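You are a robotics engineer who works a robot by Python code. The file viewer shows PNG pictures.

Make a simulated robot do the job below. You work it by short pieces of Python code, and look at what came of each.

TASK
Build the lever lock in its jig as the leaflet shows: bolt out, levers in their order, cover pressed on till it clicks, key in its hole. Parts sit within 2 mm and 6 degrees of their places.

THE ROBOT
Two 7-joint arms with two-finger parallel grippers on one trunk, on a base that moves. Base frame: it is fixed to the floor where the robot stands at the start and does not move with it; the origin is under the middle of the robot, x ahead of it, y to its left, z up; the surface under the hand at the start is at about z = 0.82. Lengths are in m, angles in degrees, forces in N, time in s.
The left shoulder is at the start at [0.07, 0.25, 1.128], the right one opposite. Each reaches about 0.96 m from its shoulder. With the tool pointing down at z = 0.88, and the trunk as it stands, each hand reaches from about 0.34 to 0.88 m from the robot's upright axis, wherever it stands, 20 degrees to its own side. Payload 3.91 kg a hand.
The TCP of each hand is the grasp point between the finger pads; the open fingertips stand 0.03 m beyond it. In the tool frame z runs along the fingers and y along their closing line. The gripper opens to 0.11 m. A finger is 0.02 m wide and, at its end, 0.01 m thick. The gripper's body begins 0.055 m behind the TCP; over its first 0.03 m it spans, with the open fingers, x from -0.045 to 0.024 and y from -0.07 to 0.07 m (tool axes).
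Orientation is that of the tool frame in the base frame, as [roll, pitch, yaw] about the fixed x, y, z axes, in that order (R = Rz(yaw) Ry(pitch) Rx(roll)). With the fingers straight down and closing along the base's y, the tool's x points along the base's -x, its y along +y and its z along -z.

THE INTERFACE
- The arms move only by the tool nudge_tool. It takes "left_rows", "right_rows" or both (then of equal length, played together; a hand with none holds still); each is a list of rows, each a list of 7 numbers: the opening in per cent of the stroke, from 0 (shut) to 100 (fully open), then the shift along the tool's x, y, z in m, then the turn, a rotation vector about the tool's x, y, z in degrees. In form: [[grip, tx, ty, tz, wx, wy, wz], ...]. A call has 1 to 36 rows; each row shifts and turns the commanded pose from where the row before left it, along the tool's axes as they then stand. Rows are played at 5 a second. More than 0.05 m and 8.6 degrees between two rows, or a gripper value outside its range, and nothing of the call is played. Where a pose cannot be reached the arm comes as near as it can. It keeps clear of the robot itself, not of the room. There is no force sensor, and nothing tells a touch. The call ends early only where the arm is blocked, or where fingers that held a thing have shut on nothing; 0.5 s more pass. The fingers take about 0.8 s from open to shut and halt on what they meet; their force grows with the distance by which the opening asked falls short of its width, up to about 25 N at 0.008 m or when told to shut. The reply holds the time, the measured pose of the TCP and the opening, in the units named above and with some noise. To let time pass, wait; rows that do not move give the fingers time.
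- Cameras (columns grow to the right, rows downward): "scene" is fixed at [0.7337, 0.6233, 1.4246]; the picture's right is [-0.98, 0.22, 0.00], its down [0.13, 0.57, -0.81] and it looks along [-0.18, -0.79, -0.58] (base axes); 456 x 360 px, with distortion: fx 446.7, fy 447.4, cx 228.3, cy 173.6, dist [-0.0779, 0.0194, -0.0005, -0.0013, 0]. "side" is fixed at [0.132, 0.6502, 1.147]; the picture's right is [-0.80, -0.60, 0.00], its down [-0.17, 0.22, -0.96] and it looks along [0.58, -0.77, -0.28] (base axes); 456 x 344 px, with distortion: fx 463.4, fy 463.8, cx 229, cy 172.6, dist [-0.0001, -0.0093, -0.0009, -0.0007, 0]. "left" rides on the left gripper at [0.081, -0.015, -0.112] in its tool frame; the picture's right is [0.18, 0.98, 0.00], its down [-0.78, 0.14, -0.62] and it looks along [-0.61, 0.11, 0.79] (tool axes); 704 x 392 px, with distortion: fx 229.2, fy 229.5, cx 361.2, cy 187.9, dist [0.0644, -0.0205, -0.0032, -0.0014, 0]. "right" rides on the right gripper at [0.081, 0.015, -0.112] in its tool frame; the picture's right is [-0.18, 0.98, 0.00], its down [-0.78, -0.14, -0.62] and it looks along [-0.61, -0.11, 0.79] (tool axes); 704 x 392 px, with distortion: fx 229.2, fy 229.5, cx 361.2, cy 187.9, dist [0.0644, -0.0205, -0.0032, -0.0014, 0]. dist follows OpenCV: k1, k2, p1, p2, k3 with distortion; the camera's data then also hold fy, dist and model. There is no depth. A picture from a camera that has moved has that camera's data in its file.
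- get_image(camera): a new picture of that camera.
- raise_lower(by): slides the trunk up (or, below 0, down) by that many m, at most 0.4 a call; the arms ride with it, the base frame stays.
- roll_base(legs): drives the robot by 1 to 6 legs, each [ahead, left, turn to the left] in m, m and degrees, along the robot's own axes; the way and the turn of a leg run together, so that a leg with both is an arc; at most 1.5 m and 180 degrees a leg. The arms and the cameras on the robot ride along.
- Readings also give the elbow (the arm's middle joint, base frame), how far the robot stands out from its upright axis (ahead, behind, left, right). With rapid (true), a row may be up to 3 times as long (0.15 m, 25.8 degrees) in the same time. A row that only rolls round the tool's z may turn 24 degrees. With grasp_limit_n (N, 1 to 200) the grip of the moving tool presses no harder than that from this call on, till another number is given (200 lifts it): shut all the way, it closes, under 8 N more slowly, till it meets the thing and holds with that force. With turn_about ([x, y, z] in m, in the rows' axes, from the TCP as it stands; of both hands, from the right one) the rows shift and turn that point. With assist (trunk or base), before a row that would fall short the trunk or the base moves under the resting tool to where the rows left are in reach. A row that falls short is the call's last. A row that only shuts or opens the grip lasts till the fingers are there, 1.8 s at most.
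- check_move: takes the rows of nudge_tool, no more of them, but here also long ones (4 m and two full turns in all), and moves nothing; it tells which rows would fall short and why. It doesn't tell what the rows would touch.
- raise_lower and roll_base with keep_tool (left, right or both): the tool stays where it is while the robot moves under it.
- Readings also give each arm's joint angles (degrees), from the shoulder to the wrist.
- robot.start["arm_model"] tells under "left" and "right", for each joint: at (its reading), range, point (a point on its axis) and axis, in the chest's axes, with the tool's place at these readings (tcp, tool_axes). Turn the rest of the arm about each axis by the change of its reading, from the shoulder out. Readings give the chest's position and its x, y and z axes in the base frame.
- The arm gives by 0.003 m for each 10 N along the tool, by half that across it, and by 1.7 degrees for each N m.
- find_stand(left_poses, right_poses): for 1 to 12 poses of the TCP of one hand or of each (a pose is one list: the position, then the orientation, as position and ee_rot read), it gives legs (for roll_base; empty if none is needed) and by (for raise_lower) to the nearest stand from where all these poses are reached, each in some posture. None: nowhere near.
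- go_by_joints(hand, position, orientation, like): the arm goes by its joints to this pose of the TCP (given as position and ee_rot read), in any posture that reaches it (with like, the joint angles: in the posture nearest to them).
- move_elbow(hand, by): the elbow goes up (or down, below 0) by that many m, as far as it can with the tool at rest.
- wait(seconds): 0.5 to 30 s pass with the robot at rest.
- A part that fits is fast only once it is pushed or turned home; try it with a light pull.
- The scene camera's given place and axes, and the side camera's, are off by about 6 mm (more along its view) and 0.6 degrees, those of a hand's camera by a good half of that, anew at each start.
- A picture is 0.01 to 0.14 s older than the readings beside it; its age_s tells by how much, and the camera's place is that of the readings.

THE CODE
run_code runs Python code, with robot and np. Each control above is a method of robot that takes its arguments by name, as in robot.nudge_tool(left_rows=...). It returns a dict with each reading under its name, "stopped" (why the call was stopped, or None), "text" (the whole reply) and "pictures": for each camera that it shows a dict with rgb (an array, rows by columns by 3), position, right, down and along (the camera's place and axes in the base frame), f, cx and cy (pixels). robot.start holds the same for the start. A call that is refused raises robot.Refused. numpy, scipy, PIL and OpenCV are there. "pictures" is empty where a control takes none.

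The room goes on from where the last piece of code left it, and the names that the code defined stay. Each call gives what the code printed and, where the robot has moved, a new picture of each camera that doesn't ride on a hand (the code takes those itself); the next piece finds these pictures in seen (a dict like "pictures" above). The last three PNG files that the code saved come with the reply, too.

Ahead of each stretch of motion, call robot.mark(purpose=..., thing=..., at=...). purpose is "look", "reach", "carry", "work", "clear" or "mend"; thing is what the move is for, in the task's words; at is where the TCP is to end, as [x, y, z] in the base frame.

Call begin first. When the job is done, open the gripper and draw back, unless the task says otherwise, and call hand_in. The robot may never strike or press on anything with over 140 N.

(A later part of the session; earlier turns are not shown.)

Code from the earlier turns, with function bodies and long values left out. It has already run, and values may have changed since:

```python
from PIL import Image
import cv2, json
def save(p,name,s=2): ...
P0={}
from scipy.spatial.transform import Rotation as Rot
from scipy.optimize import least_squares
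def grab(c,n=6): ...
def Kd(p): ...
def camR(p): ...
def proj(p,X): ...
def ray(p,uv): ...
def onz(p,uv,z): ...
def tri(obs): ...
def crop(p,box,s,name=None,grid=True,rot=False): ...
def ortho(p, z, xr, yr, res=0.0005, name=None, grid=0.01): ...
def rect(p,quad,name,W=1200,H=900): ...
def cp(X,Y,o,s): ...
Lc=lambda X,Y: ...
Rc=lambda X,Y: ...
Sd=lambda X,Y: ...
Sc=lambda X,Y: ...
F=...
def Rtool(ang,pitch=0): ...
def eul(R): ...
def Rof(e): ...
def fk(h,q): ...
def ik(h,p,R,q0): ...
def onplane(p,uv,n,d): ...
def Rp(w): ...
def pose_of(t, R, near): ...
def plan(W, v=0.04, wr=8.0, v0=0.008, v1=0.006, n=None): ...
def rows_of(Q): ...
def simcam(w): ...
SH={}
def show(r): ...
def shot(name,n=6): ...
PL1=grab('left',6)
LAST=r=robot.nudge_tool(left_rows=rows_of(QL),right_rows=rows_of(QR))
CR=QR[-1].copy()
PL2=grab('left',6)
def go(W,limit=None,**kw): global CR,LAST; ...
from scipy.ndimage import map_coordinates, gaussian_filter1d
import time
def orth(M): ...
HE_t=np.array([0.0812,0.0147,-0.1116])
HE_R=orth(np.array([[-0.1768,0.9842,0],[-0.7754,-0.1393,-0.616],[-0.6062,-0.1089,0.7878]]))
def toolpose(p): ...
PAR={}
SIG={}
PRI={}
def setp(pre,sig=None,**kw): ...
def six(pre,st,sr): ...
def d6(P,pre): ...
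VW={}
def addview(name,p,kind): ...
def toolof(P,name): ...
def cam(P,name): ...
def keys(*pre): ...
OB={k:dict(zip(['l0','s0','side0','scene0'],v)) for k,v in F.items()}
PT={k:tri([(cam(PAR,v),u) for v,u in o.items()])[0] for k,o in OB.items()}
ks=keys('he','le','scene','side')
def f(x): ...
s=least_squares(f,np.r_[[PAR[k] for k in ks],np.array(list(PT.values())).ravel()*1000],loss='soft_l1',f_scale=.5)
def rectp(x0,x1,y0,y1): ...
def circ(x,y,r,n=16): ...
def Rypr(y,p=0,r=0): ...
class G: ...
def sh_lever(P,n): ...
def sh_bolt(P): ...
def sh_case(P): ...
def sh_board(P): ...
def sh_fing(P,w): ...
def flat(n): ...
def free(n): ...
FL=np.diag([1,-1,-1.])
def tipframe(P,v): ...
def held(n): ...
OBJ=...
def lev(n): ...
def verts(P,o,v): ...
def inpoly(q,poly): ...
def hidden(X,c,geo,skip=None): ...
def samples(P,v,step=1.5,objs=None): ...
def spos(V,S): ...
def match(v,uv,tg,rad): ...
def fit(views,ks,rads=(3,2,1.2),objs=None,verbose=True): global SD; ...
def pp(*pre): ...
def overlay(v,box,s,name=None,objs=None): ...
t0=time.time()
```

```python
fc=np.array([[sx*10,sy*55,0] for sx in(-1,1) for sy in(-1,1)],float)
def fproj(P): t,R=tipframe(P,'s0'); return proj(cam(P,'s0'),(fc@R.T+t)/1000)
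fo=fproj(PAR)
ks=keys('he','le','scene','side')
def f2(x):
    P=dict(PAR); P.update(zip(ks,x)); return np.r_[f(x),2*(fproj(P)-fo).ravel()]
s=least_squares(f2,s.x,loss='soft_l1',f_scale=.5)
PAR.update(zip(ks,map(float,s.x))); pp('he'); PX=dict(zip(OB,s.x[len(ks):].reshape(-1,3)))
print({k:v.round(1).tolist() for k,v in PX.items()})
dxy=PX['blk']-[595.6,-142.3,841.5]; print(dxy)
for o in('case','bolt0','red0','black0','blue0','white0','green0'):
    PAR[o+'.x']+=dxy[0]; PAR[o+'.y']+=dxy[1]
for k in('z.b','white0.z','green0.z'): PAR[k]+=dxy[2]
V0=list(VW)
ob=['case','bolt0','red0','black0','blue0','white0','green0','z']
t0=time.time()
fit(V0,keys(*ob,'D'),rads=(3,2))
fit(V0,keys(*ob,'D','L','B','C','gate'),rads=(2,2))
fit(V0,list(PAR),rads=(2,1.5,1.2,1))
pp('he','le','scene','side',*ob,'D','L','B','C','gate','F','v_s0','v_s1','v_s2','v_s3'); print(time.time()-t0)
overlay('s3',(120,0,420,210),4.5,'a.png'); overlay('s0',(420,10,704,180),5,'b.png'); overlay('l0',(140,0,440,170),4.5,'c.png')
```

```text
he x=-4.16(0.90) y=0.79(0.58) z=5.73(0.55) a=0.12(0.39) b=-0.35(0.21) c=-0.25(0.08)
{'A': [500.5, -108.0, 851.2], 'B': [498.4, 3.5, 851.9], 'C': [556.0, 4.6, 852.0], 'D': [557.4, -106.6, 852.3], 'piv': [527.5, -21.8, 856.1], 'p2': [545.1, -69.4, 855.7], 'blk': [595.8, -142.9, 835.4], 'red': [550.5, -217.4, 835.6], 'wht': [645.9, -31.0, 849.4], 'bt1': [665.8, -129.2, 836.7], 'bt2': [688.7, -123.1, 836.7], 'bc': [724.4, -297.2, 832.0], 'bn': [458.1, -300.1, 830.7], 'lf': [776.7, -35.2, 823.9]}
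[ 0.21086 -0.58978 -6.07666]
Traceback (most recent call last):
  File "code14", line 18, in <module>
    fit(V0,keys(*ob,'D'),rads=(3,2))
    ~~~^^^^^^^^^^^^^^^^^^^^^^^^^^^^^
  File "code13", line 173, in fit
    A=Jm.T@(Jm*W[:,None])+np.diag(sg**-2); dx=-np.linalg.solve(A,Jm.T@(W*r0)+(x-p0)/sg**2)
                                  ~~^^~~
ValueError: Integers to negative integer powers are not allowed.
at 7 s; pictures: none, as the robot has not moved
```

```python
def setp(pre,sig=None,**kw):
    for k,v in kw.items():
        PAR[pre+'.'+k]=float(v); PRI[pre+'.'+k]=float(v); SIG[pre+'.'+k]=float(sig or 5.)
for k in SIG: SIG[k]=float(SIG[k])
t0=time.time()
fit(V0,keys(*ob,'D'),rads=(3,2))
fit(V0,keys(*ob,'D','L','B','C','gate'),rads=(2,2))
fit(V0,list(PAR),rads=(2,1.5,1.2,1))
pp('he','le','scene','side',*ob,'D','L','B','C','gate','F','v_s0','v_s1','v_s2','v_s3'); print(time.time()-t0)
overlay('s3',(120,0,420,210),4.5,'a.png'); overlay('s0',(420,10,704,180),5,'b.png'); overlay('l0',(140,0,440,170),4.5,'c.png')
```

```text
n 7145 median|r| 0.286
n 7177 median|r| 0.248
n 7090 median|r| 0.126
he x=-4.74(0.20) y=1.19(0.09) z=4.62(0.28) a=-0.11(0.05) b=-0.22(0.03) c=-0.11(0.03)
le x=-3.75(0.52) y=-3.24(0.63) z=0.81(0.49) a=-0.31(0.07) b=-0.39(0.04) c=0.09(0.04)
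scene x=0.37(1.19) y=0.54(0.96) z=3.45(0.95) a=-0.26(0.05) b=0.04(0.07) c=0.05(0.06)
side x=2.83(0.96) y=3.90(0.77) z=5.43(1.18) a=0.19(0.04) b=0.04(0.06) c=-0.28(0.04)
case x=525.64(0.21) y=-21.62(1.38) yaw=90.95(0.04)
bolt0 x=678.52(0.16) y=-131.82(0.22) yaw=105.77(0.08)
red0 x=549.75(0.18) y=-217.69(0.17) yaw=220.42(0.16)
black0 x=594.83(0.17) y=-142.97(0.18) yaw=-86.82(0.15)
blue0 x=469.68(0.34) y=147.84(0.39) yaw=102.39(0.24)
white0 x=645.65(0.22) y=-30.81(0.25) z=846.19(0.35) yaw=0.81(0.19) pitch=13.41(0.23) roll=0.12(0.42)
green0 x=690.09(0.35) y=178.94(0.41) z=835.09(0.37) yaw=7.61(0.36) pitch=-15.26(0.22) roll=1.29(0.55)
z b=832.48(0.30)
D x0=-75.72(0.25) x1=192.27(0.25) y0=-279.22(0.16) y1=218.46(0.40) kx0=103.38(0.21) kx1=145.00(4.00) ky0=-185.34(0.25) ky1=-140.58(0.19) kh=23.42(0.17) r1=98.41(0.36) r2=134.28(0.39) rw=5.69(2.31) rh=7.12(0.12) ry0=-44.00(4.00) ry1=202.76(0.54) sx0=-24.96(0.94) sx1=22.94(0.28) s1=-160.94(2.32) s2=-244.37(2.31)
L r=11.16(0.10) e=-1.16(0.16) k=15.83(0.69) w=13.06(0.04) l=55.94(0.11) h=3.09(0.06) g0=27.98(0.12) g1=34.79(0.14) g2=40.96(0.16) g3=47.72(0.14) ga=8.41(0.10) gb=-2.77(0.10) gw=2.28(0.11) t=2.13(0.09)
B h0=74.05(0.21) h1=103.43(0.27) e=5.79(0.17) w=12.05(0.04) sl=19.77(0.24) sw=3.38(0.07) hh=14.76(0.20) sx=45.00(2.00) sy=0.00(2.00) sh=14.00(2.00) t=3.15(0.15)
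C l=86.05(1.36) e=26.00(1.36) w=29.00(0.04) t=3.20(0.05) n=12.78(0.35) h=19.32(0.09) jl=40.54(0.19) jw=10.48(0.07) js=17.55(0.16) jh=5.59(0.26) jk=3.76(0.29) px=0.00(2.00) py=0.00(2.00) qx=48.00(2.00) qy=17.00(2.00) pr=3.00(2.00) ph=23.00(2.00) f=3.00(0.30)
gate red=5.16(0.20) black=3.37(0.23) white=2.40(0.26) blue=3.83(0.27) green=4.52(0.35)
F x=9.60(0.08) dw=0.21(0.08) t=10.00(1.00)
v_s0 x=-0.62(0.12) y=0.21(0.12) z=-0.02(0.13) a=0.02(0.02) b=0.05(0.02) c=0.04(0.02)
v_s1 x=0.73(0.12) y=0.07(0.11) z=0.08(0.13) a=0.00(0.02) b=-0.05(0.02) c=-0.03(0.02)
v_s2 x=-0.40(0.11) y=-0.28(0.11) z=-0.09(0.13) a=-0.01(0.02) b=0.02(0.02) c=-0.00(0.02)
v_s3 x=0.30(0.13) y=0.01(0.12) z=0.05(0.14) a=0.00(0.02) b=-0.00(0.02) c=-0.00(0.02)
8.486052751541138
at 7 s; pictures: a.png, b.png, c.png
```

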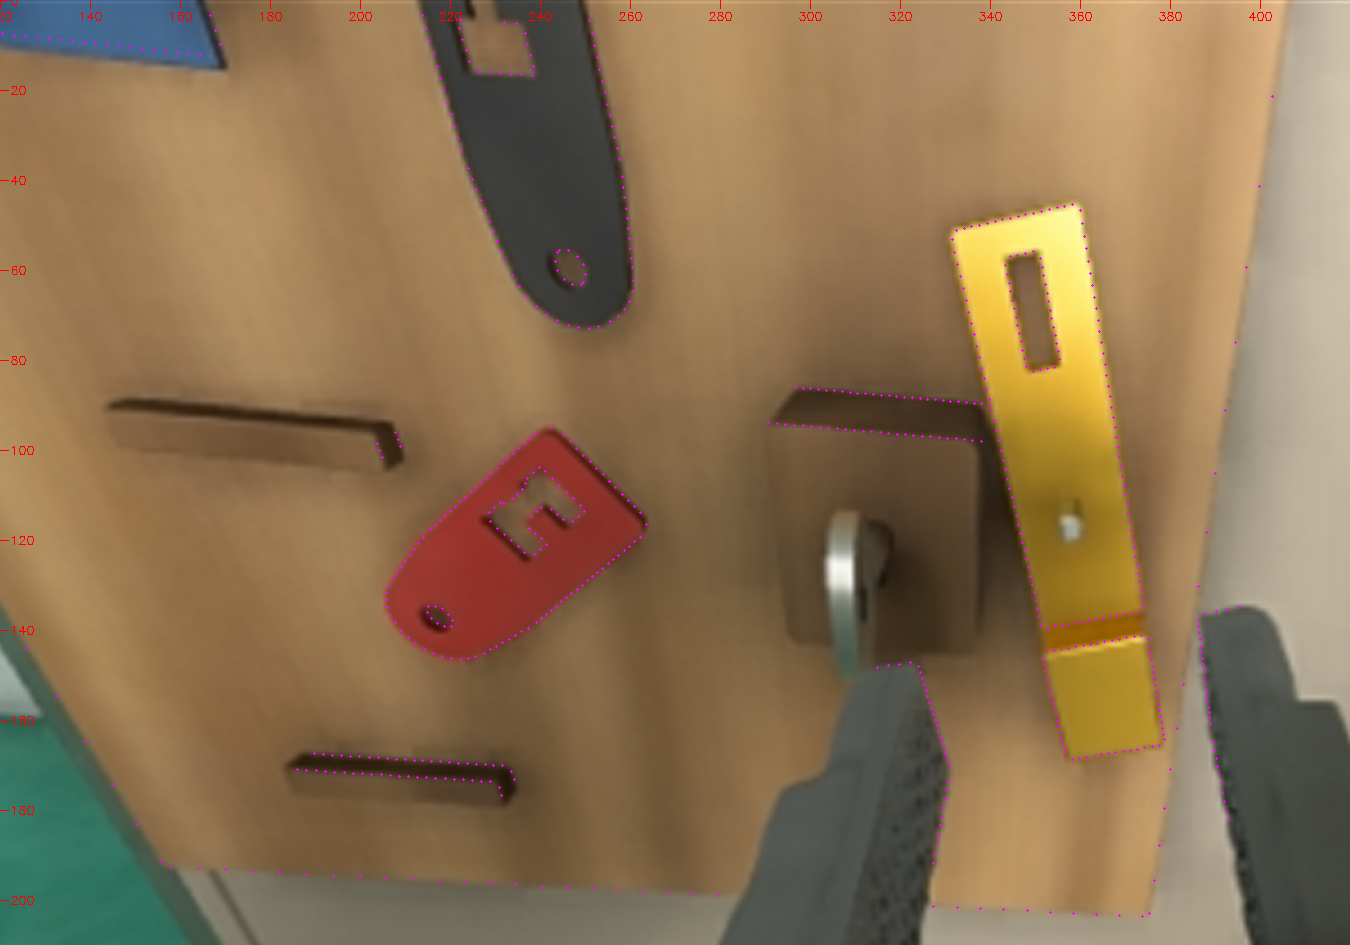

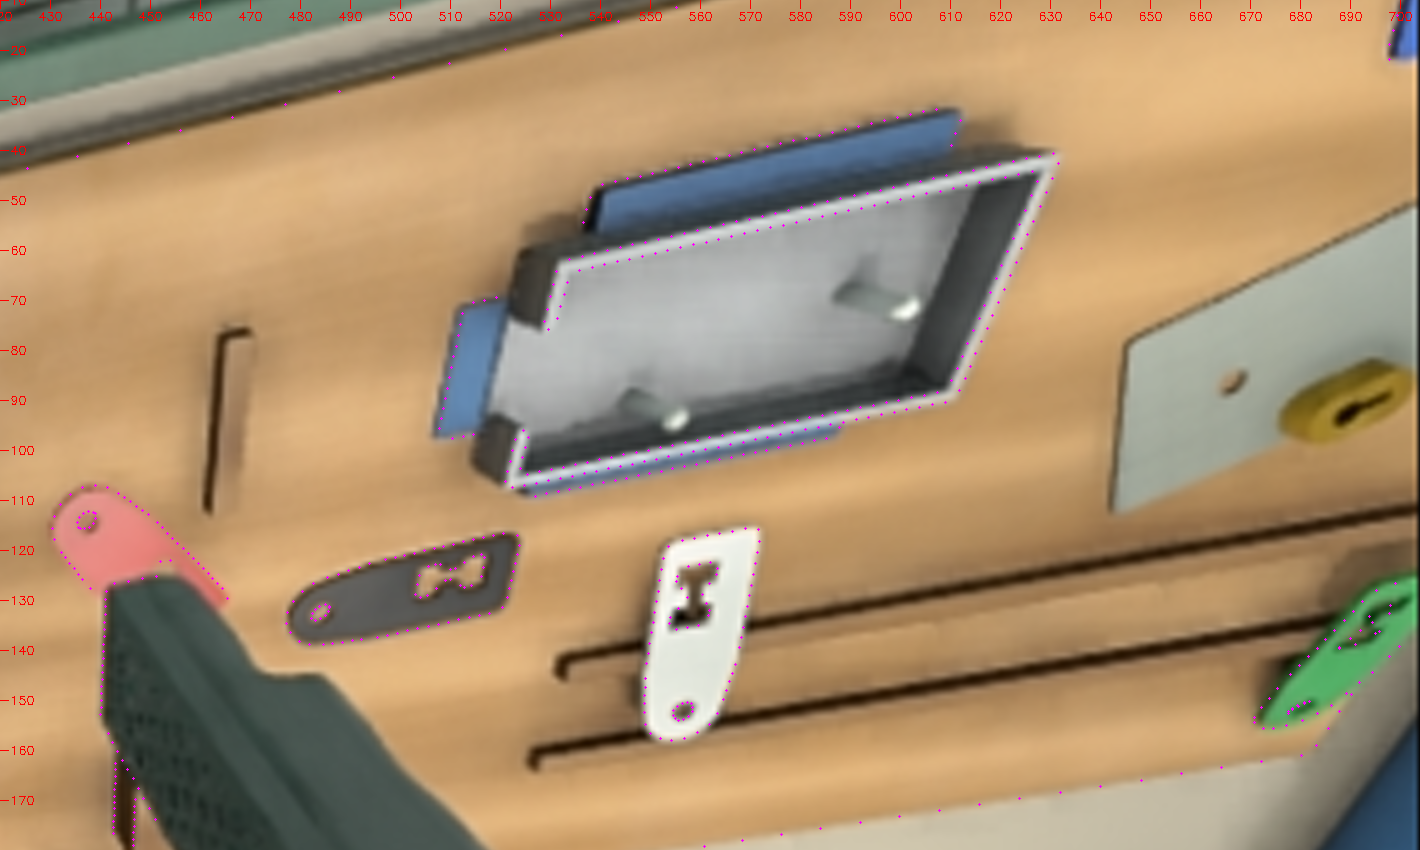

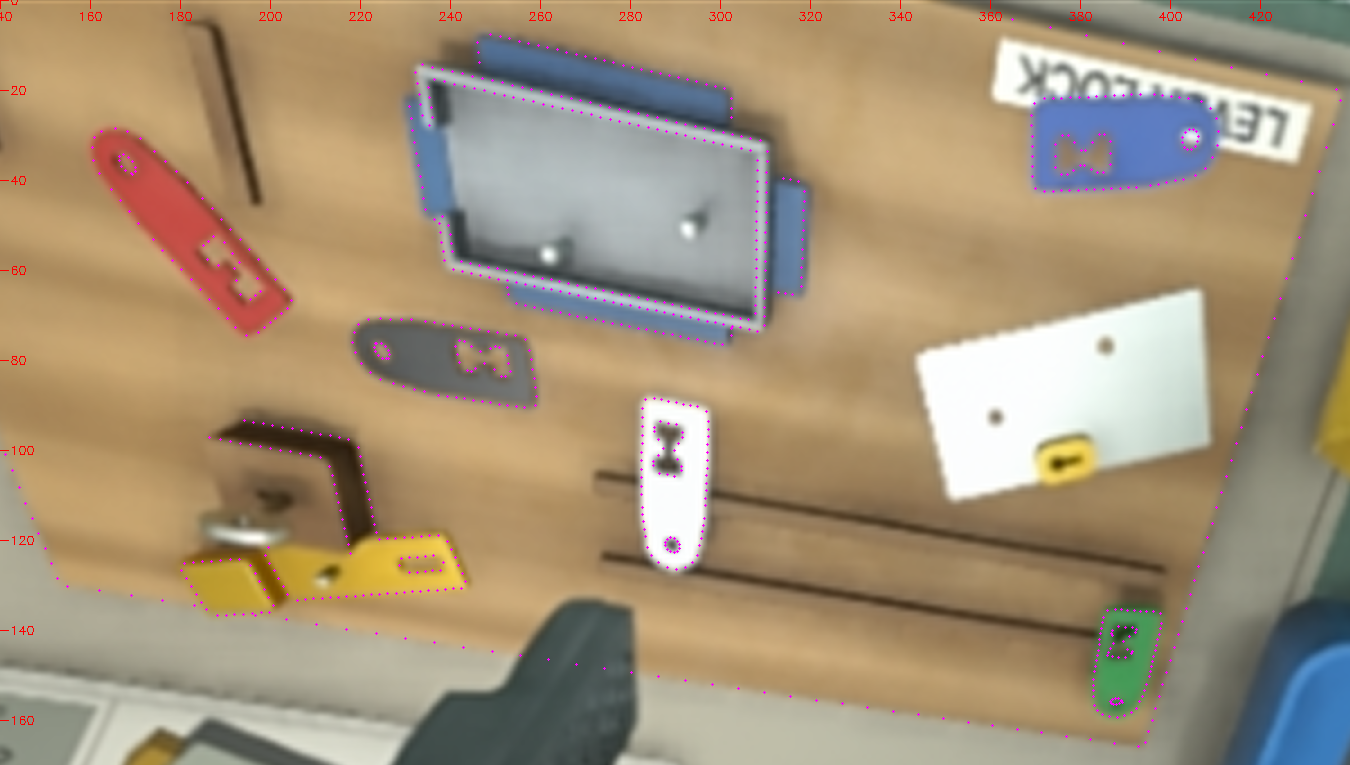

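```python
def addview(name,p,kind):
    VW[name]=dict(p=p,kind=kind,R=camR(p),tool=toolpose(p) if kind=='he' else None)
    six('v_'+name,*( (0.6,0.1) if kind in('he','le') else (0.01,0.001)))
for v in VW:
    if VW[v]['kind'] in('he','le'):
        for a in 'xyz': SIG['v_%s.%s'%(v,a)]=.6
        for a in 'abc': SIG['v_%s.%s'%(v,a)]=.1
setp('C',.05,e=26); PAR['C.jw']=11.5
fit(V0,list(PAR),rads=(1.5,1.2,1)); pp('he','z','bolt0','case','C','F','v_s0','v_s1','v_s2','v_s3')
def actual(v,near=None):
    t,R=toolof(PAR,v); return pose_of(t,R,CR[3] if near is None else near)
OFF=CR[:6]-actual('s3'); print('off',OFF)
def cmd(w,width): return np.r_[np.array(w[:6],float)+OFF,width]
t,R=OBJ['bolt0'][1](PAR,None); g=(t+R@[-102.4,0,2+30])/1000; print(g)
yb=PAR['bolt0.yaw']
robot.mark(purpose='reach',thing='bolt',at=list(map(float,g)))
r=go([cmd([g[0]-.001,g[1]+.003,g[2]+.035,yb,0,0],.037),cmd([*g,yb,0,0],.037)])
SCN=['board','case','bolt0','red0','black0','blue0','white0','green0']
def look(name,extra=(),w=None,n=6):
    p=shot(name,n); addview(name,p,'he'); VW[name]['objs']=list(SCN)+['fing']+list(extra); VW[name]['w']=w or LAST['right_width']*1000; VW[name]['cmd']=CR.copy(); return p
look('s4'); fit(['s4'],keys('v_s4'),rads=(3,2,1.2)); pp('v_s4'); print(actual('s4'))
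overlay('s4',(180,0,480,220),4.5,'a.png')
```

```text
n 7088 median|r| 0.124
he x=-4.74(0.25) y=1.51(0.21) z=4.43(0.31) a=-0.13(0.08) b=-0.09(0.07) c=-0.23(0.05)
z b=832.61(0.64)
bolt0 x=678.86(0.42) y=-132.02(0.39) yaw=105.60(0.10)
case x=526.01(0.42) y=-21.40(0.49) yaw=90.84(0.08)
C l=85.99(0.22) e=26.00(0.05) w=29.02(0.06) t=3.20(0.05) n=12.85(0.36) h=19.41(0.10) jl=40.54(0.21) jw=10.50(0.07) js=17.67(0.16) jh=5.59(0.26) jk=3.82(0.29) px=0.00(2.00) py=0.00(2.00) qx=48.00(2.00) qy=17.00(2.00) pr=3.00(2.00) ph=23.00(2.00) f=3.00(0.30)
F x=9.61(0.08) dw=0.26(0.09) t=10.00(1.00)
v_s0 x=-1.03(0.42) y=0.55(0.40) z=0.23(0.40) a=0.04(0.06) b=0.04(0.07) c=0.05(0.06)
v_s1 x=1.07(0.39) y=0.42(0.36) z=-0.22(0.38) a=0.03(0.06) b=-0.07(0.07) c=0.06(0.06)
v_s2 x=-0.40(0.36) y=-0.43(0.37) z=0.02(0.37) a=-0.01(0.09) b=0.00(0.08) c=-0.06(0.06)
v_s3 x=0.62(0.41) y=-0.33(0.40) z=0.26(0.39) a=0.03(0.08) b=0.01(0.07) c=-0.02(0.06)
off [ 0.0016  -0.00021 -0.00098 -0.27963  0.2643  -0.01694]
[ 0.7064  -0.23065  0.86461]
{'stopped': None, 'clock': 8.8, 'right_position': [0.7072, -0.2307, 0.8656], 'right_ee_rot': [179.9, -0.2, 105.5], 'right_width': 0.038, 'right_joint angles': [76.6, 44.8, -80.4, 88.5, -99.4, 89.5, -62.5]}
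n 536 median|r| 0.17
v_s4 x=0.77(0.04) y=0.59(0.08) z=0.15(0.17) a=-0.06(0.06) b=0.05(0.06) c=0.19(0.03)
[  0.70684  -0.23026   0.86444 105.41491   0.22779  -0.02833]
at 9 s; pictures: scene, side, a.png
```

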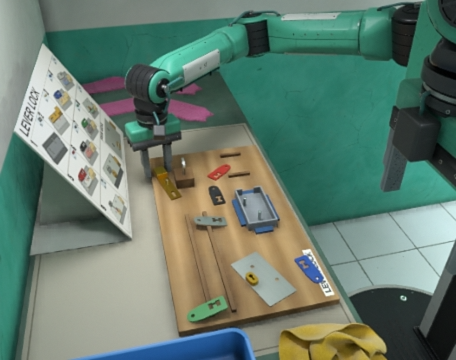

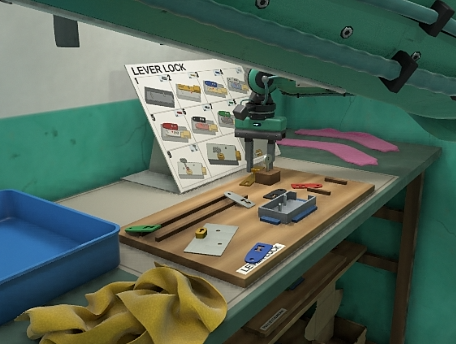

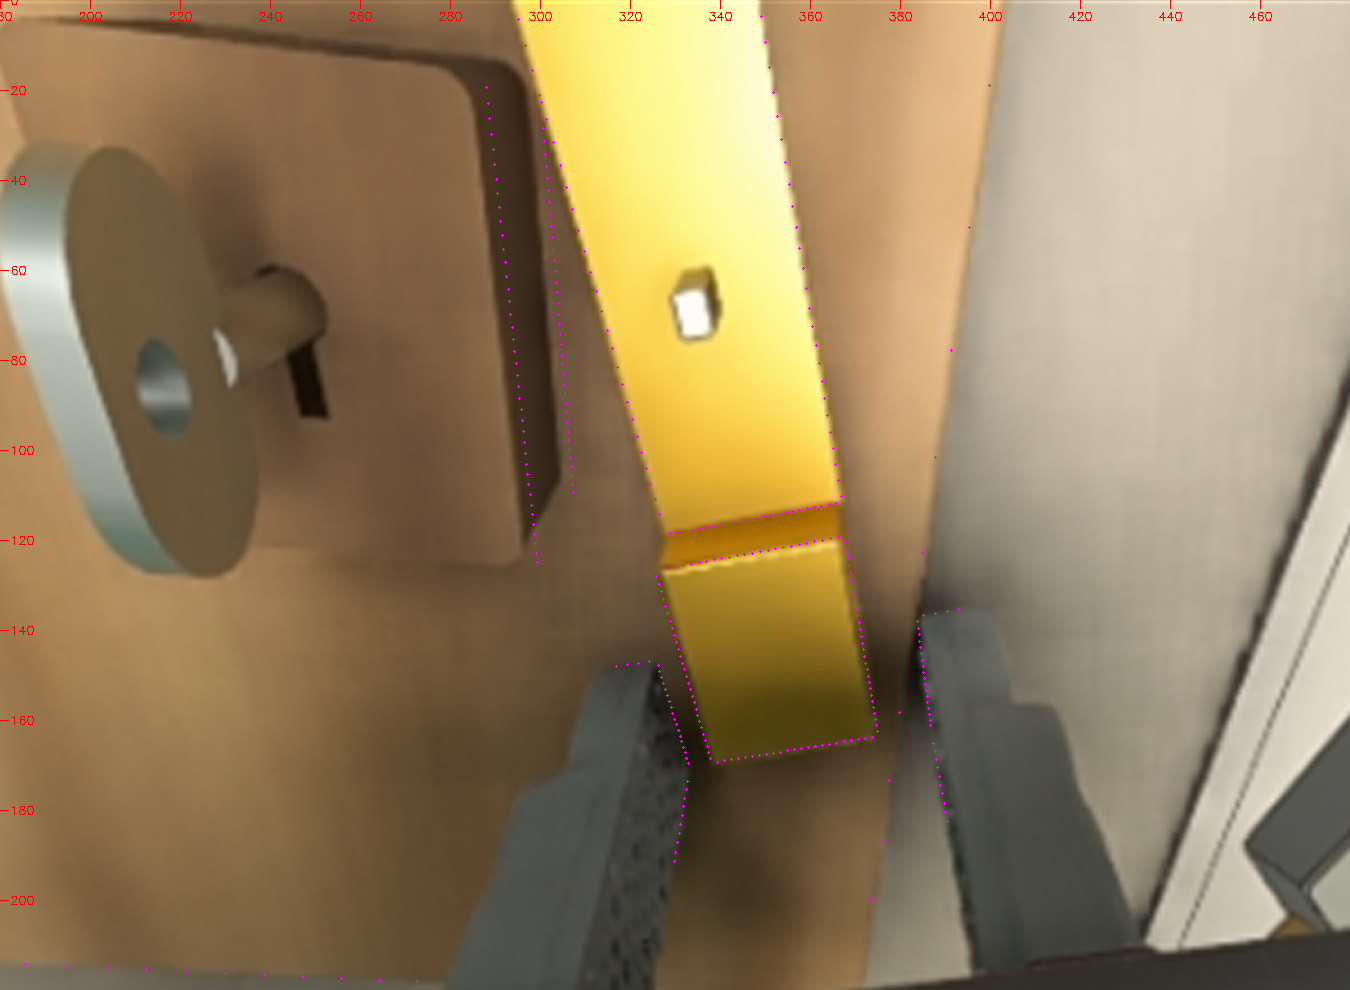

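```python
def grip(width,limit=None,n=1):
    global LAST
    a=dict(right_rows=[[width/0.11*100,0,0,0,0,0,0]]*n)
    if limit: a['grasp_limit_n']=limit
    LAST=r=robot.nudge_tool(**a); CR[6]=width; show(r); return r
PAR['D.kx1']=143
V0.append('s4'); fit(V0,list(PAR),rads=(1.5,1.2,1)); pp('he','z','bolt0','B','case')
OFF=CR[:6]-actual('s4'); print('off',OFF)
robot.mark(purpose='reach',thing='bolt',at=list(map(float,g)))
r=grip(0)
if 0.019<r['right_width']<0.026:
    t,R=OBJ['case'][1](PAR,None); h=(t+R@[-102.4+4.4,0,35+2+30])/1000; yc=PAR['case.yaw']; print(h)
    robot.mark(purpose='carry',thing='bolt',at=list(map(float,h)))
    r=go([cmd([g[0]+.001,g[1],g[2]+.06,yb,0,0],0),cmd([g[0]-.025,g[1]+.015,g[2]+.088,yb-2,0,0],0),cmd([.59,-.16,g[2]+.085,yc+4,0,0],0),cmd([*h,yc,0,0],0)],v=0.032)
    SCN.remove('bolt0'); setp('boltH',3,x=102.4,y=0,z=-2,yaw=0,pitch=0,roll=0); OBJ['boltH']=(lambda P,v:sh_bolt(P),held('boltH'))
    look('s5',['boltH']); overlay('s5',(200,0,500,220),4.5,'a.png')
```

```text
n 7691 median|r| 0.124
he x=-4.90(0.21) y=1.58(0.19) z=4.69(0.28) a=-0.14(0.06) b=-0.06(0.07) c=-0.21(0.05)
z b=832.48(0.52)
bolt0 x=678.70(0.35) y=-132.31(0.35) yaw=105.57(0.09)
B h0=73.97(0.21) h1=103.28(0.27) e=5.80(0.17) w=12.06(0.04) sl=19.78(0.25) sw=3.37(0.07) hh=15.09(0.17) sx=45.00(2.00) sy=0.00(2.00) sh=14.00(2.00) t=2.91(0.15)
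case x=526.11(0.38) y=-21.64(0.45) yaw=90.80(0.07)
off [ 0.00146 -0.00034 -0.00073 -0.02037  0.00344  0.03047]
{'stopped': None, 'clock': 9.4, 'right_position': [0.7071, -0.2311, 0.8656], 'right_ee_rot': [-180.0, -0.2, 105.5], 'right_width': 0.0233, 'right_joint angles': [76.6, 44.8, -80.4, 88.5, -99.3, 89.5, -62.6]}
[ 0.52747 -0.11963  0.89948]
{'stopped': 'stopped in row 5 (right hand): the held thing left the tool; the commanded pose is now the measured one', 'clock': 10.6, 'right_position': [0.6923, -0.2204, 0.9475], 'right_ee_rot': [179.9, 0.0, 104.5], 'right_width': 0.0002, 'right_joint angles': [83.5, 45.6, -78.9, 92.9, -94.5, 96.4, -58.0]}
clock: 10.6
left_position: [0.4802, 0.35, 1.1649]
left_ee_rot: [-180.0, -0.1, 179.9]
left_width: 0.11
left_joint angles: [120.3, 63.5, -86.0, 120.3, -61.5, 109.2, -117.9]
left_elbow: [0.2987, 0.6489, 1.2248]
right_position: [0.6923, -0.2204, 0.9475]
right_ee_rot: [179.9, 0.0, 104.5]
right_width: 0.0002
right_joint angles: [83.5, 45.6, -78.9, 92.9, -94.5, 96.4, -58.0]
right_elbow: [0.4223, -0.4758, 1.099]
right joints allow a turn about the tool's z of: [230.0, -110.0]
trunk travel left (down, up): [-0.562, 0.378]
robot x, y, heading: [0.0579, 0.0517, -0.1]
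stands out: [0.694, 0.29, 0.673, 0.601]
chest position: [0.0617, 0.0491, 1.1267]
chest axes: [[1.0, -0.0016, -0.0032], [0.0016, 1.0, -0.0004], [0.0032, 0.0004, 1.0]]
stopped in row 5 (right hand): the held thing left the tool; the commanded pose is now the measured one
at 11 s; pictures: scene, side, a.png
```

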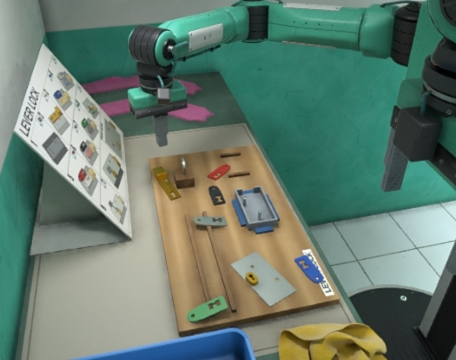

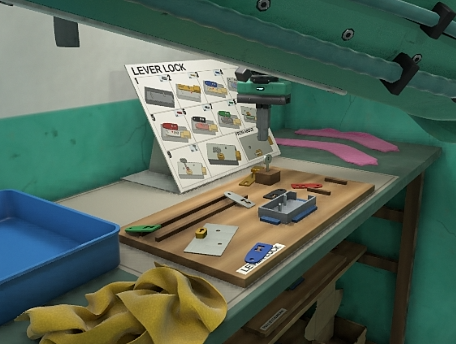

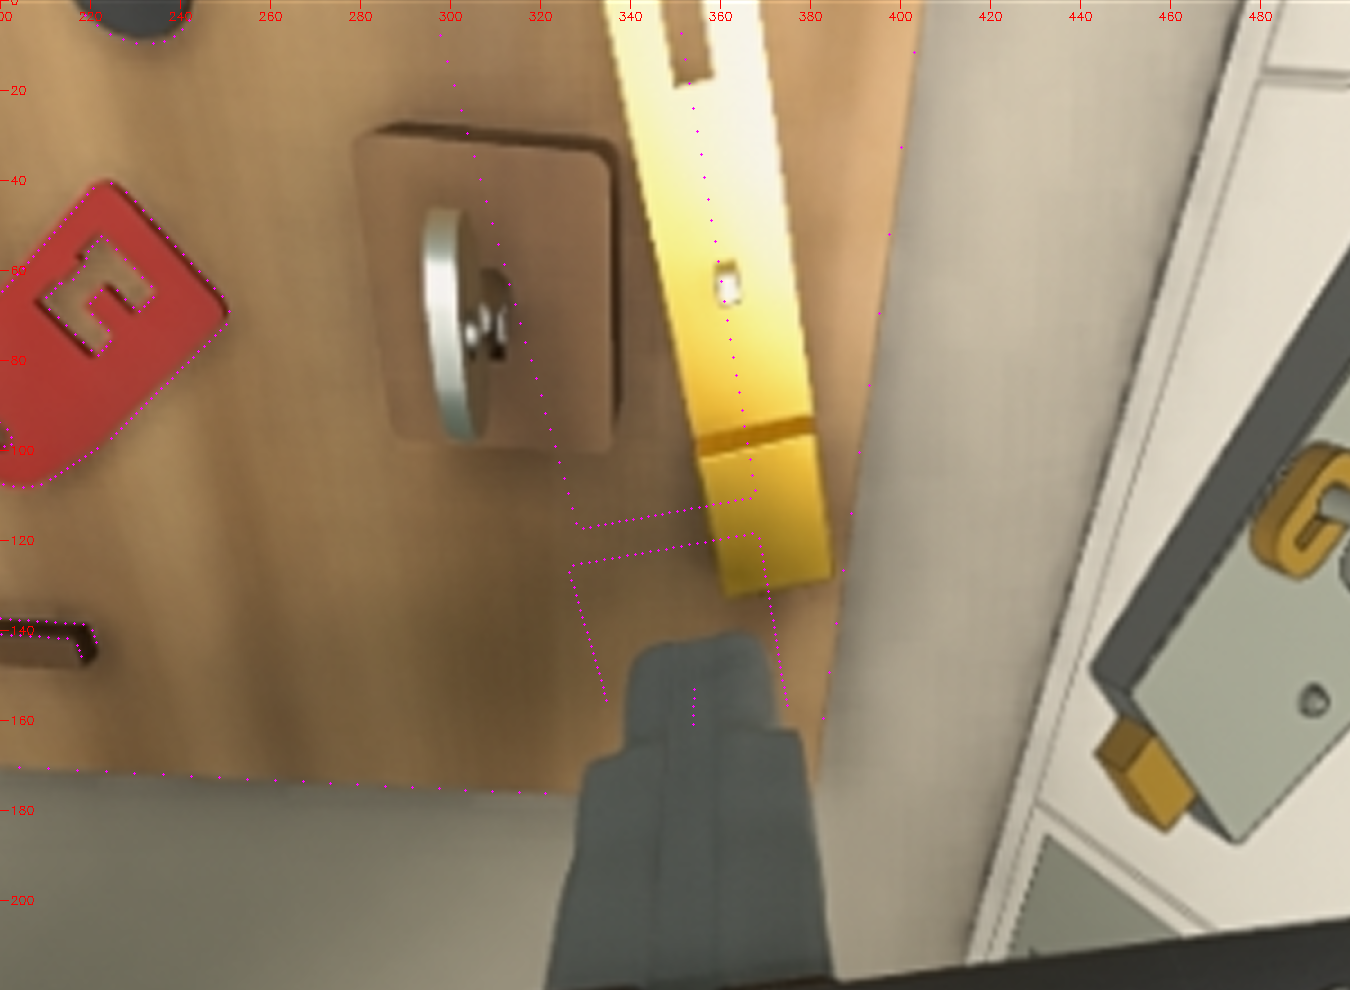

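```python
setp('bolt1',5,x=678.7,y=-132.3,yaw=105.6); OBJ['bolt1']=(lambda P,v:sh_bolt(P),flat('bolt1'))
SCN.append('bolt1'); VW['s5']['objs']=SCN+['fing']
fit(['s5'],keys('v_s5'),rads=(3,2,1.2),objs=['board','red0','black0'])
fit(['s5'],keys('bolt1'),rads=(6,4,2,1.2),objs=['bolt1']); pp('v_s5','bolt1','D'); print(actual('s5'))
overlay('s5',(200,0,500,220),4.5,'a.png')
t,R=OBJ['bolt1'][1](PAR,None)
for v,uv in(('s4',[(296.5,117),(293,125.5),(285,22)]),('s5',[(336,95),(333,100.5),(335,38)])):
    X=onz(cam(PAR,v),uv,(PAR['z.b']+PAR['D.kh'])/1000)*1000; print(X.round(1),((X-t)@R).round(1))
crop(seen['side'],(220,140,380,240),8,'b.png')
```

```text
n 269 median|r| 0.073
n 161 median|r| 0.202
v_s5 x=0.04 y=-0.49 z=-0.38 a=0.05 b=-0.00 c=-0.02
bolt1 x=680.05(0.10) y=-131.67(0.08) yaw=105.30(0.12)
D x0=-75.33 x1=192.66 y0=-278.97 y1=218.28 kx0=103.77 kx1=143.59 ky0=-185.24 ky1=-140.58 kh=23.42 r1=98.71 r2=134.57 rw=5.78 rh=7.15 ry0=-44.00 ry1=202.62 sx0=-24.37 sx1=23.44 s1=-161.01 s2=-244.22
[  0.69212  -0.21936   0.94581 104.47425   0.04356  -0.05925]
[[ 673.5 -199.5  855.9]
 [ 671.3 -204.2  855.9]
 [ 672.7 -161.3  855.9]] [[-63.7  24.2  23.4]
 [-67.6  27.6  23.4]
 [-26.7  15.   23.4]]
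[[ 673.1 -199.5  855.9]
 [ 670.6 -204.   855.9]
 [ 672.4 -161.5  855.9]] [[-63.6  24.6  23.4]
 [-67.3  28.2  23.4]
 [-26.7  15.2  23.4]]
at 11 s; pictures: a.png, b.png
```

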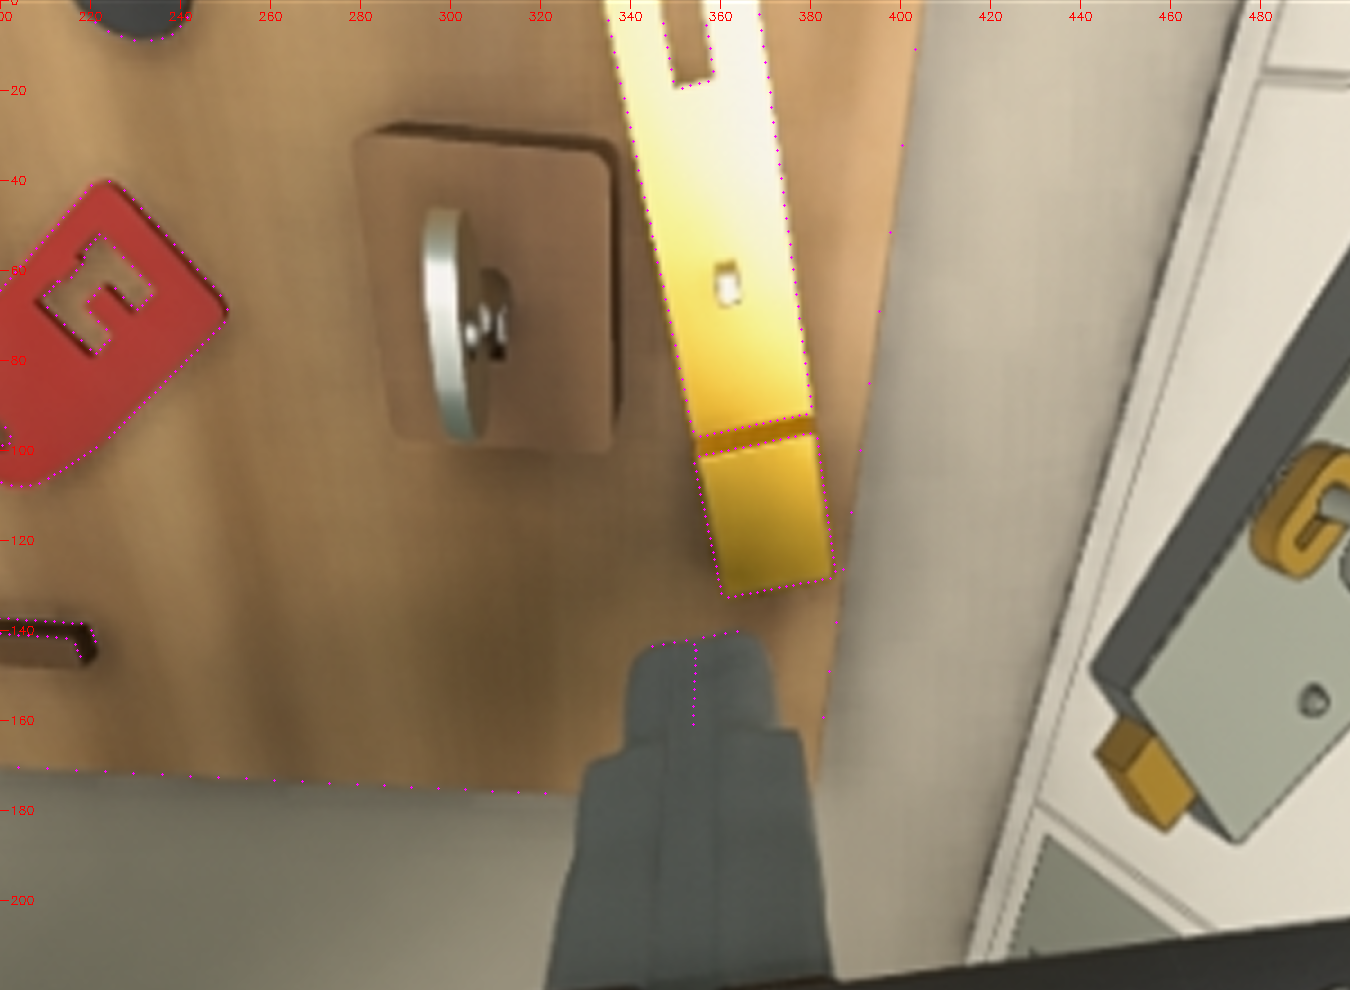

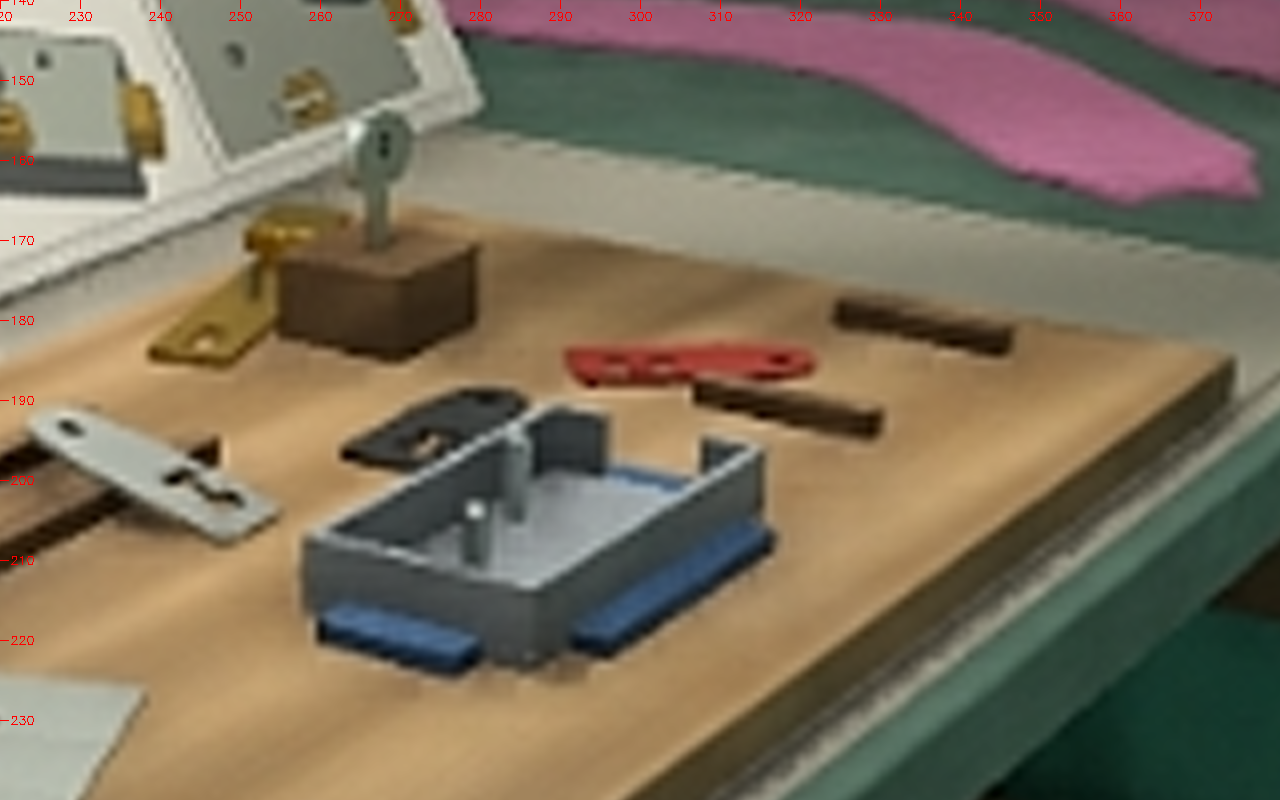

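```python
CR=np.r_[actual('s5'),0]; OFF=np.zeros(6)
t,R=OBJ['bolt1'][1](PAR,None); yb=PAR['bolt1.yaw']
def B(x,z,y=0): return (t+R@[x,y,z+30])/1000
robot.mark(purpose='mend',thing='bolt',at=list(map(float,B(-82,19))))
r=go([cmd([*B(-85,55),yb,0,0],.028),cmd([*B(-82,19),yb,0,0],.030)],v=.02)
look('s6'); fit(['s6'],keys('v_s6'),rads=(4,3,2,1.2)); pp('v_s6'); print(actual('s6'))
OFF=CR[:6]-actual('s6'); print('off',OFF)
def rel(o,v):
    t,R=OBJ[o][1](PAR,v); a,A=tipframe(PAR,v); e=Rot.from_matrix(R.T@A).as_euler('ZYX',degrees=True); return np.r_[(a-t)@R,e[0],-e[1],e[2]].round(2)
print(rel('bolt1','s6'))
overlay('s6',(180,0,480,220),4.5,'a.png')
```

```text
{'stopped': None, 'clock': 12.2, 'right_position': [0.7013, -0.2111, 0.882], 'right_ee_rot': [-179.7, 0.0, 105.7], 'right_width': 0.0308, 'right_joint angles': [78.6, 43.5, -81.0, 90.1, -98.3, 91.2, -59.8]}
n 723 median|r| 0.098
v_s6 x=-0.06(0.03) y=0.28(0.05) z=0.48(0.13) a=-0.00(0.05) b=0.06(0.05) c=0.01(0.02)
[  0.70121  -0.21129   0.88079 105.46658  -0.00684   0.33411]
off [ 0.00048  0.00052  0.00069 -0.16522  0.00684 -0.33411]
[-82.38   0.77  18.31   0.17  -0.01   0.33]
at 12 s; pictures: scene, side, a.png
```

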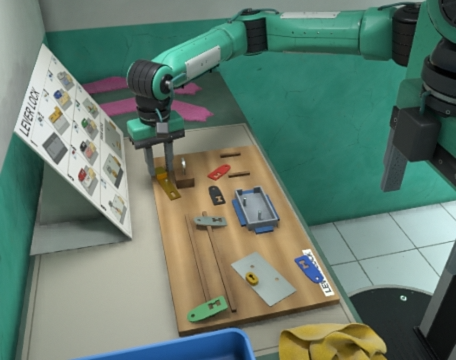

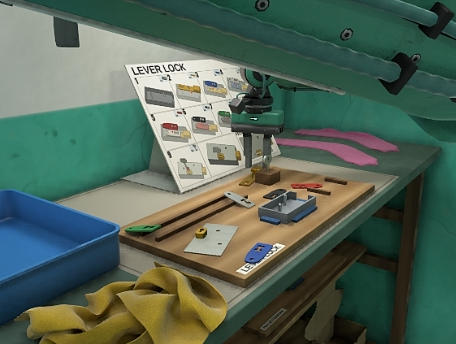

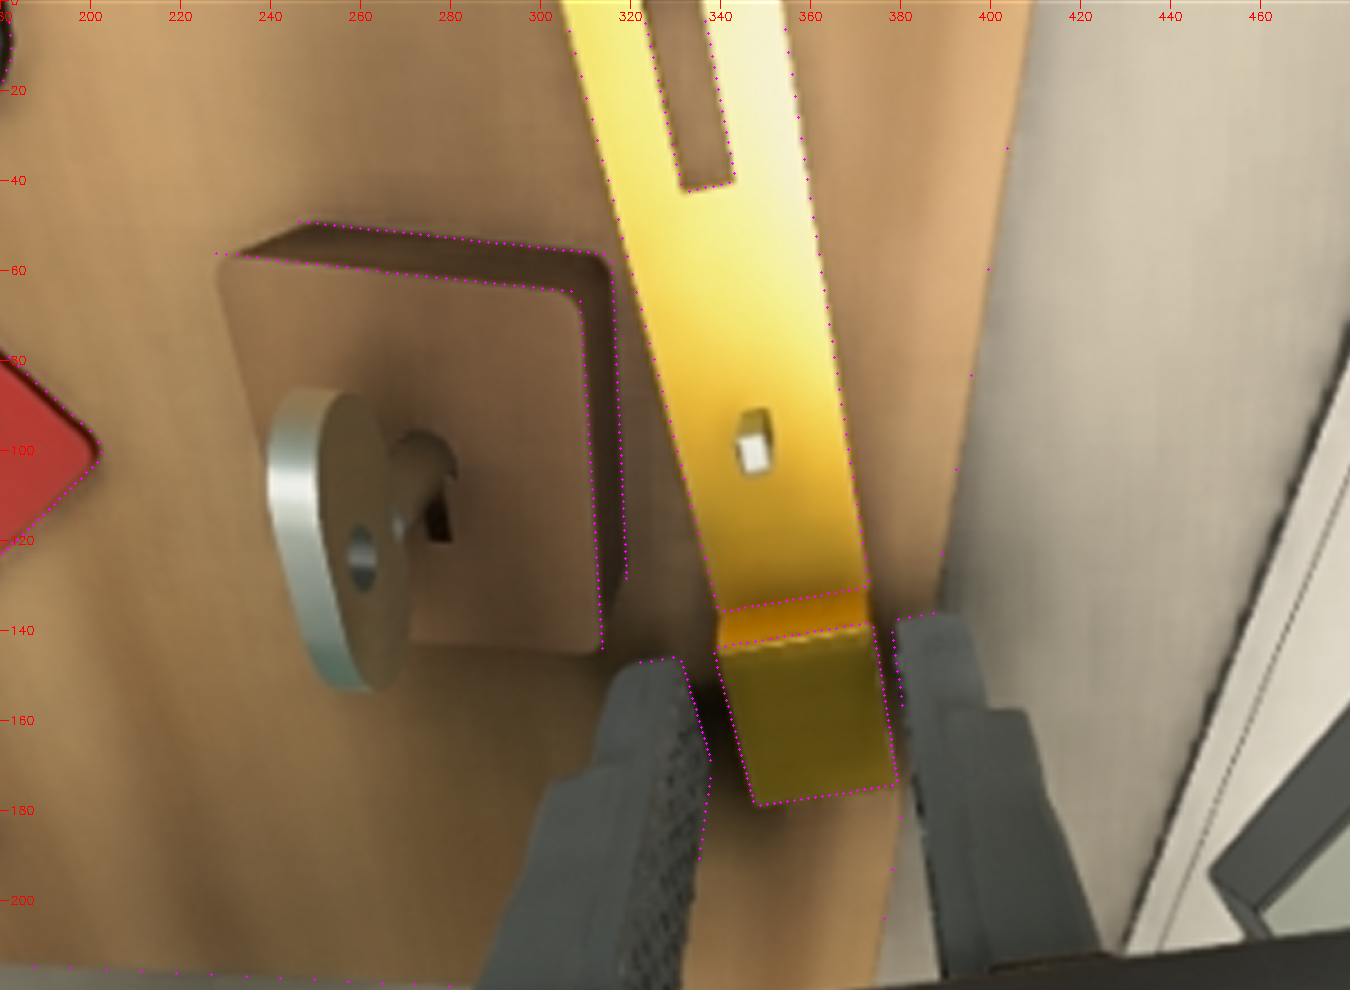

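```python
robot.mark(purpose='mend',thing='bolt',at=list(map(float,B(-75.5,.5))))
r=go([cmd([*B(-80.5,6,-.2),yb,0,0],.0268),cmd([*B(-75.5,.5,-.2),yb,0,0],.0268)],v=.008,v0=.005,v1=.003)
look('s7'); fit(['s7'],keys('v_s7'),rads=(3,2,1.2)); print(rel('bolt1','s7')); OFF=CR[:6]-actual('s7'); print(OFF)
e=rel('bolt1','s7')
if abs(e[0]+75.5)<1 and abs(e[1])<1.2 and e[2]<1.6:
    r=grip(0)
    r=go([cmd([*B(-75.5,22,-1),yb,0,0],0)],v=.008,v0=.002,v1=.005)
    SCN.remove('bolt1'); setp('boltH',3,x=75.5,y=0,z=-.5,yaw=0,pitch=0,roll=0)
    look('s8',['boltH']); fit(['s8'],keys('v_s8'),objs=SCN); fit(['s8'],keys('boltH'),objs=['boltH']); pp('boltH'); overlay('s8',(180,0,480,220),4.5,'b.png')
overlay('s7',(180,0,480,220),4.5,'a.png')
```

```text
{'stopped': None, 'clock': 13.3, 'right_position': [0.7008, -0.2054, 0.865], 'right_ee_rot': [179.8, 0.0, 105.0], 'right_width': 0.0282, 'right_joint angles': [77.2, 43.0, -81.5, 90.0, -99.6, 89.4, -58.8]}
n 760 median|r| 0.094
[-76.84  -1.09   1.74  -0.33   0.04  -0.2 ]
[-0.00064  0.00163 -0.00055  0.16798 -0.03786 -0.13731]
at 13 s; pictures: scene, side, a.png
```

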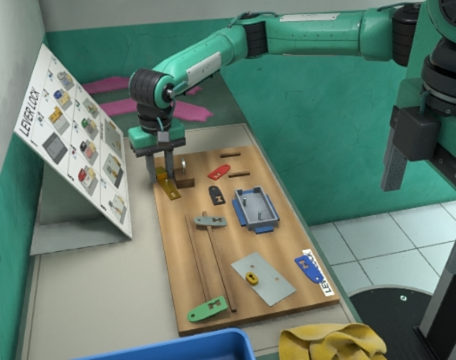

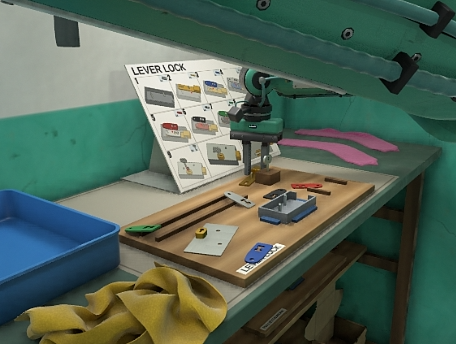

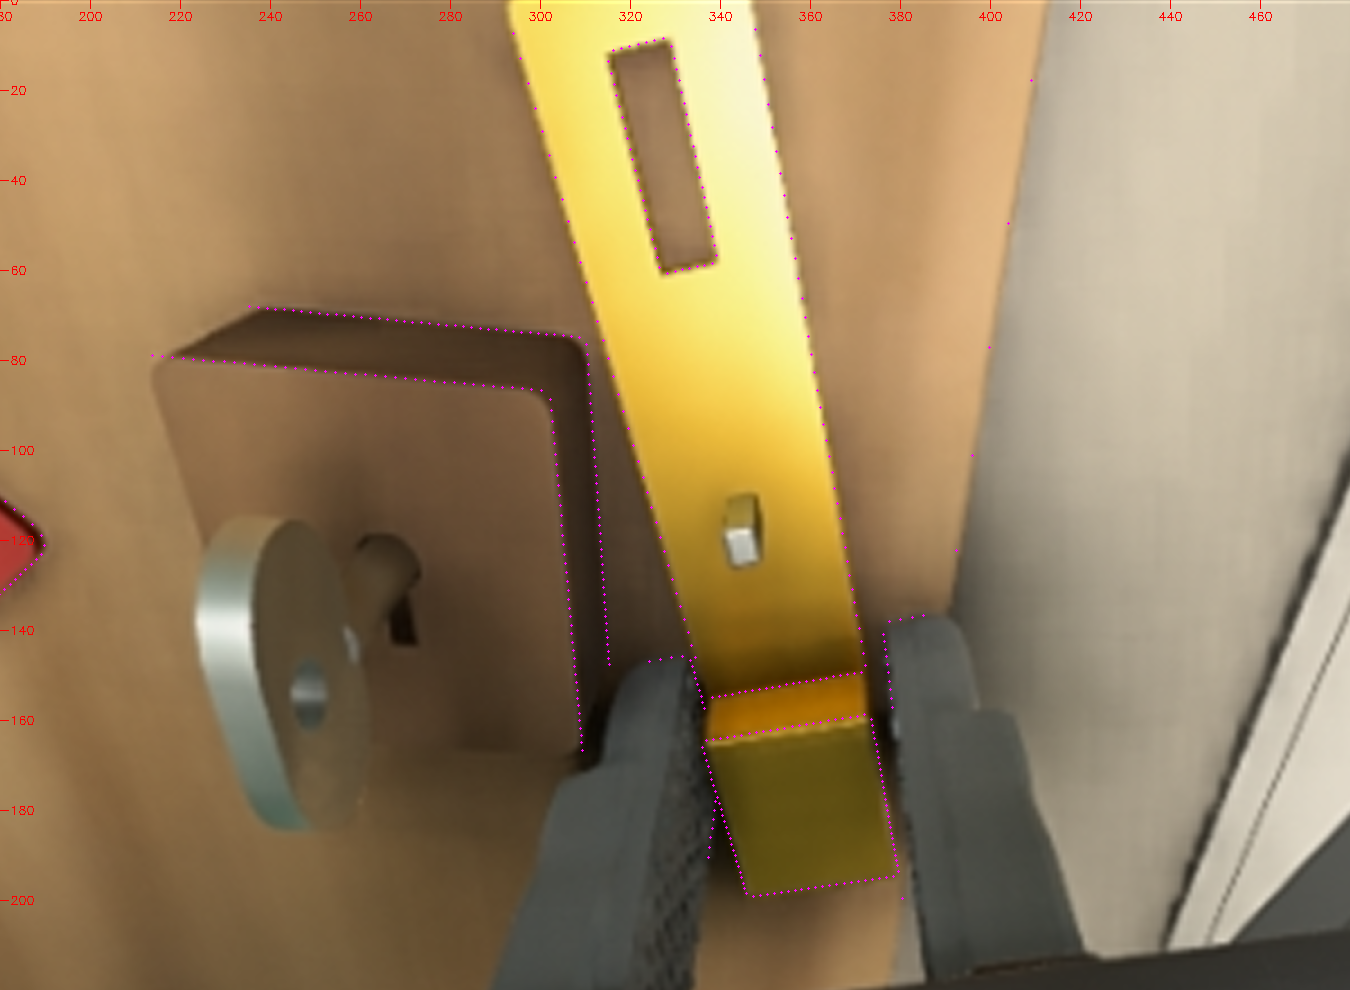

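```python
r=go([cmd([*B(-75.2,.4,-.9),yb,0,0],.0268)])
look('s7b'); fit(['s7b'],keys('v_s7b'),rads=(3,2,1.2)); e=rel('bolt1','s7b'); print(e); OFF=CR[:6]-actual('s7b'); print(OFF)
if abs(e[0]+75.3)<1.1 and abs(e[1])<1.8 and e[2]<1.6:
    r=grip(0)
    r=go([cmd([*B(-75.5,22,-1),yb,0,0],0)],v=.008,v0=.002,v1=.005)
    SCN.remove('bolt1'); setp('boltH',3,x=75.5,y=0,z=-.5,yaw=0,pitch=0,roll=0)
    look('s8',['boltH']); fit(['s8'],keys('v_s8'),objs=SCN); fit(['s8'],keys('boltH'),objs=['boltH']); pp('boltH'); overlay('s8',(180,0,480,220),4.5,'b.png'); print(CR[:6]-actual('s8'))
```

```text
{'stopped': None, 'clock': 13.8, 'right_position': [0.7008, -0.2036, 0.8648], 'right_ee_rot': [179.9, 0.2, 105.6], 'right_width': 0.028, 'right_joint angles': [77.3, 42.8, -81.6, 90.1, -99.7, 89.6, -59.1]}
n 821 median|r| 0.159
[-75.53  -0.75   1.71   0.23  -0.11  -0.06]
[-0.00054  0.00194 -0.00185 -0.05712  0.07267 -0.07704]
at 14 s; pictures: scene, side
```

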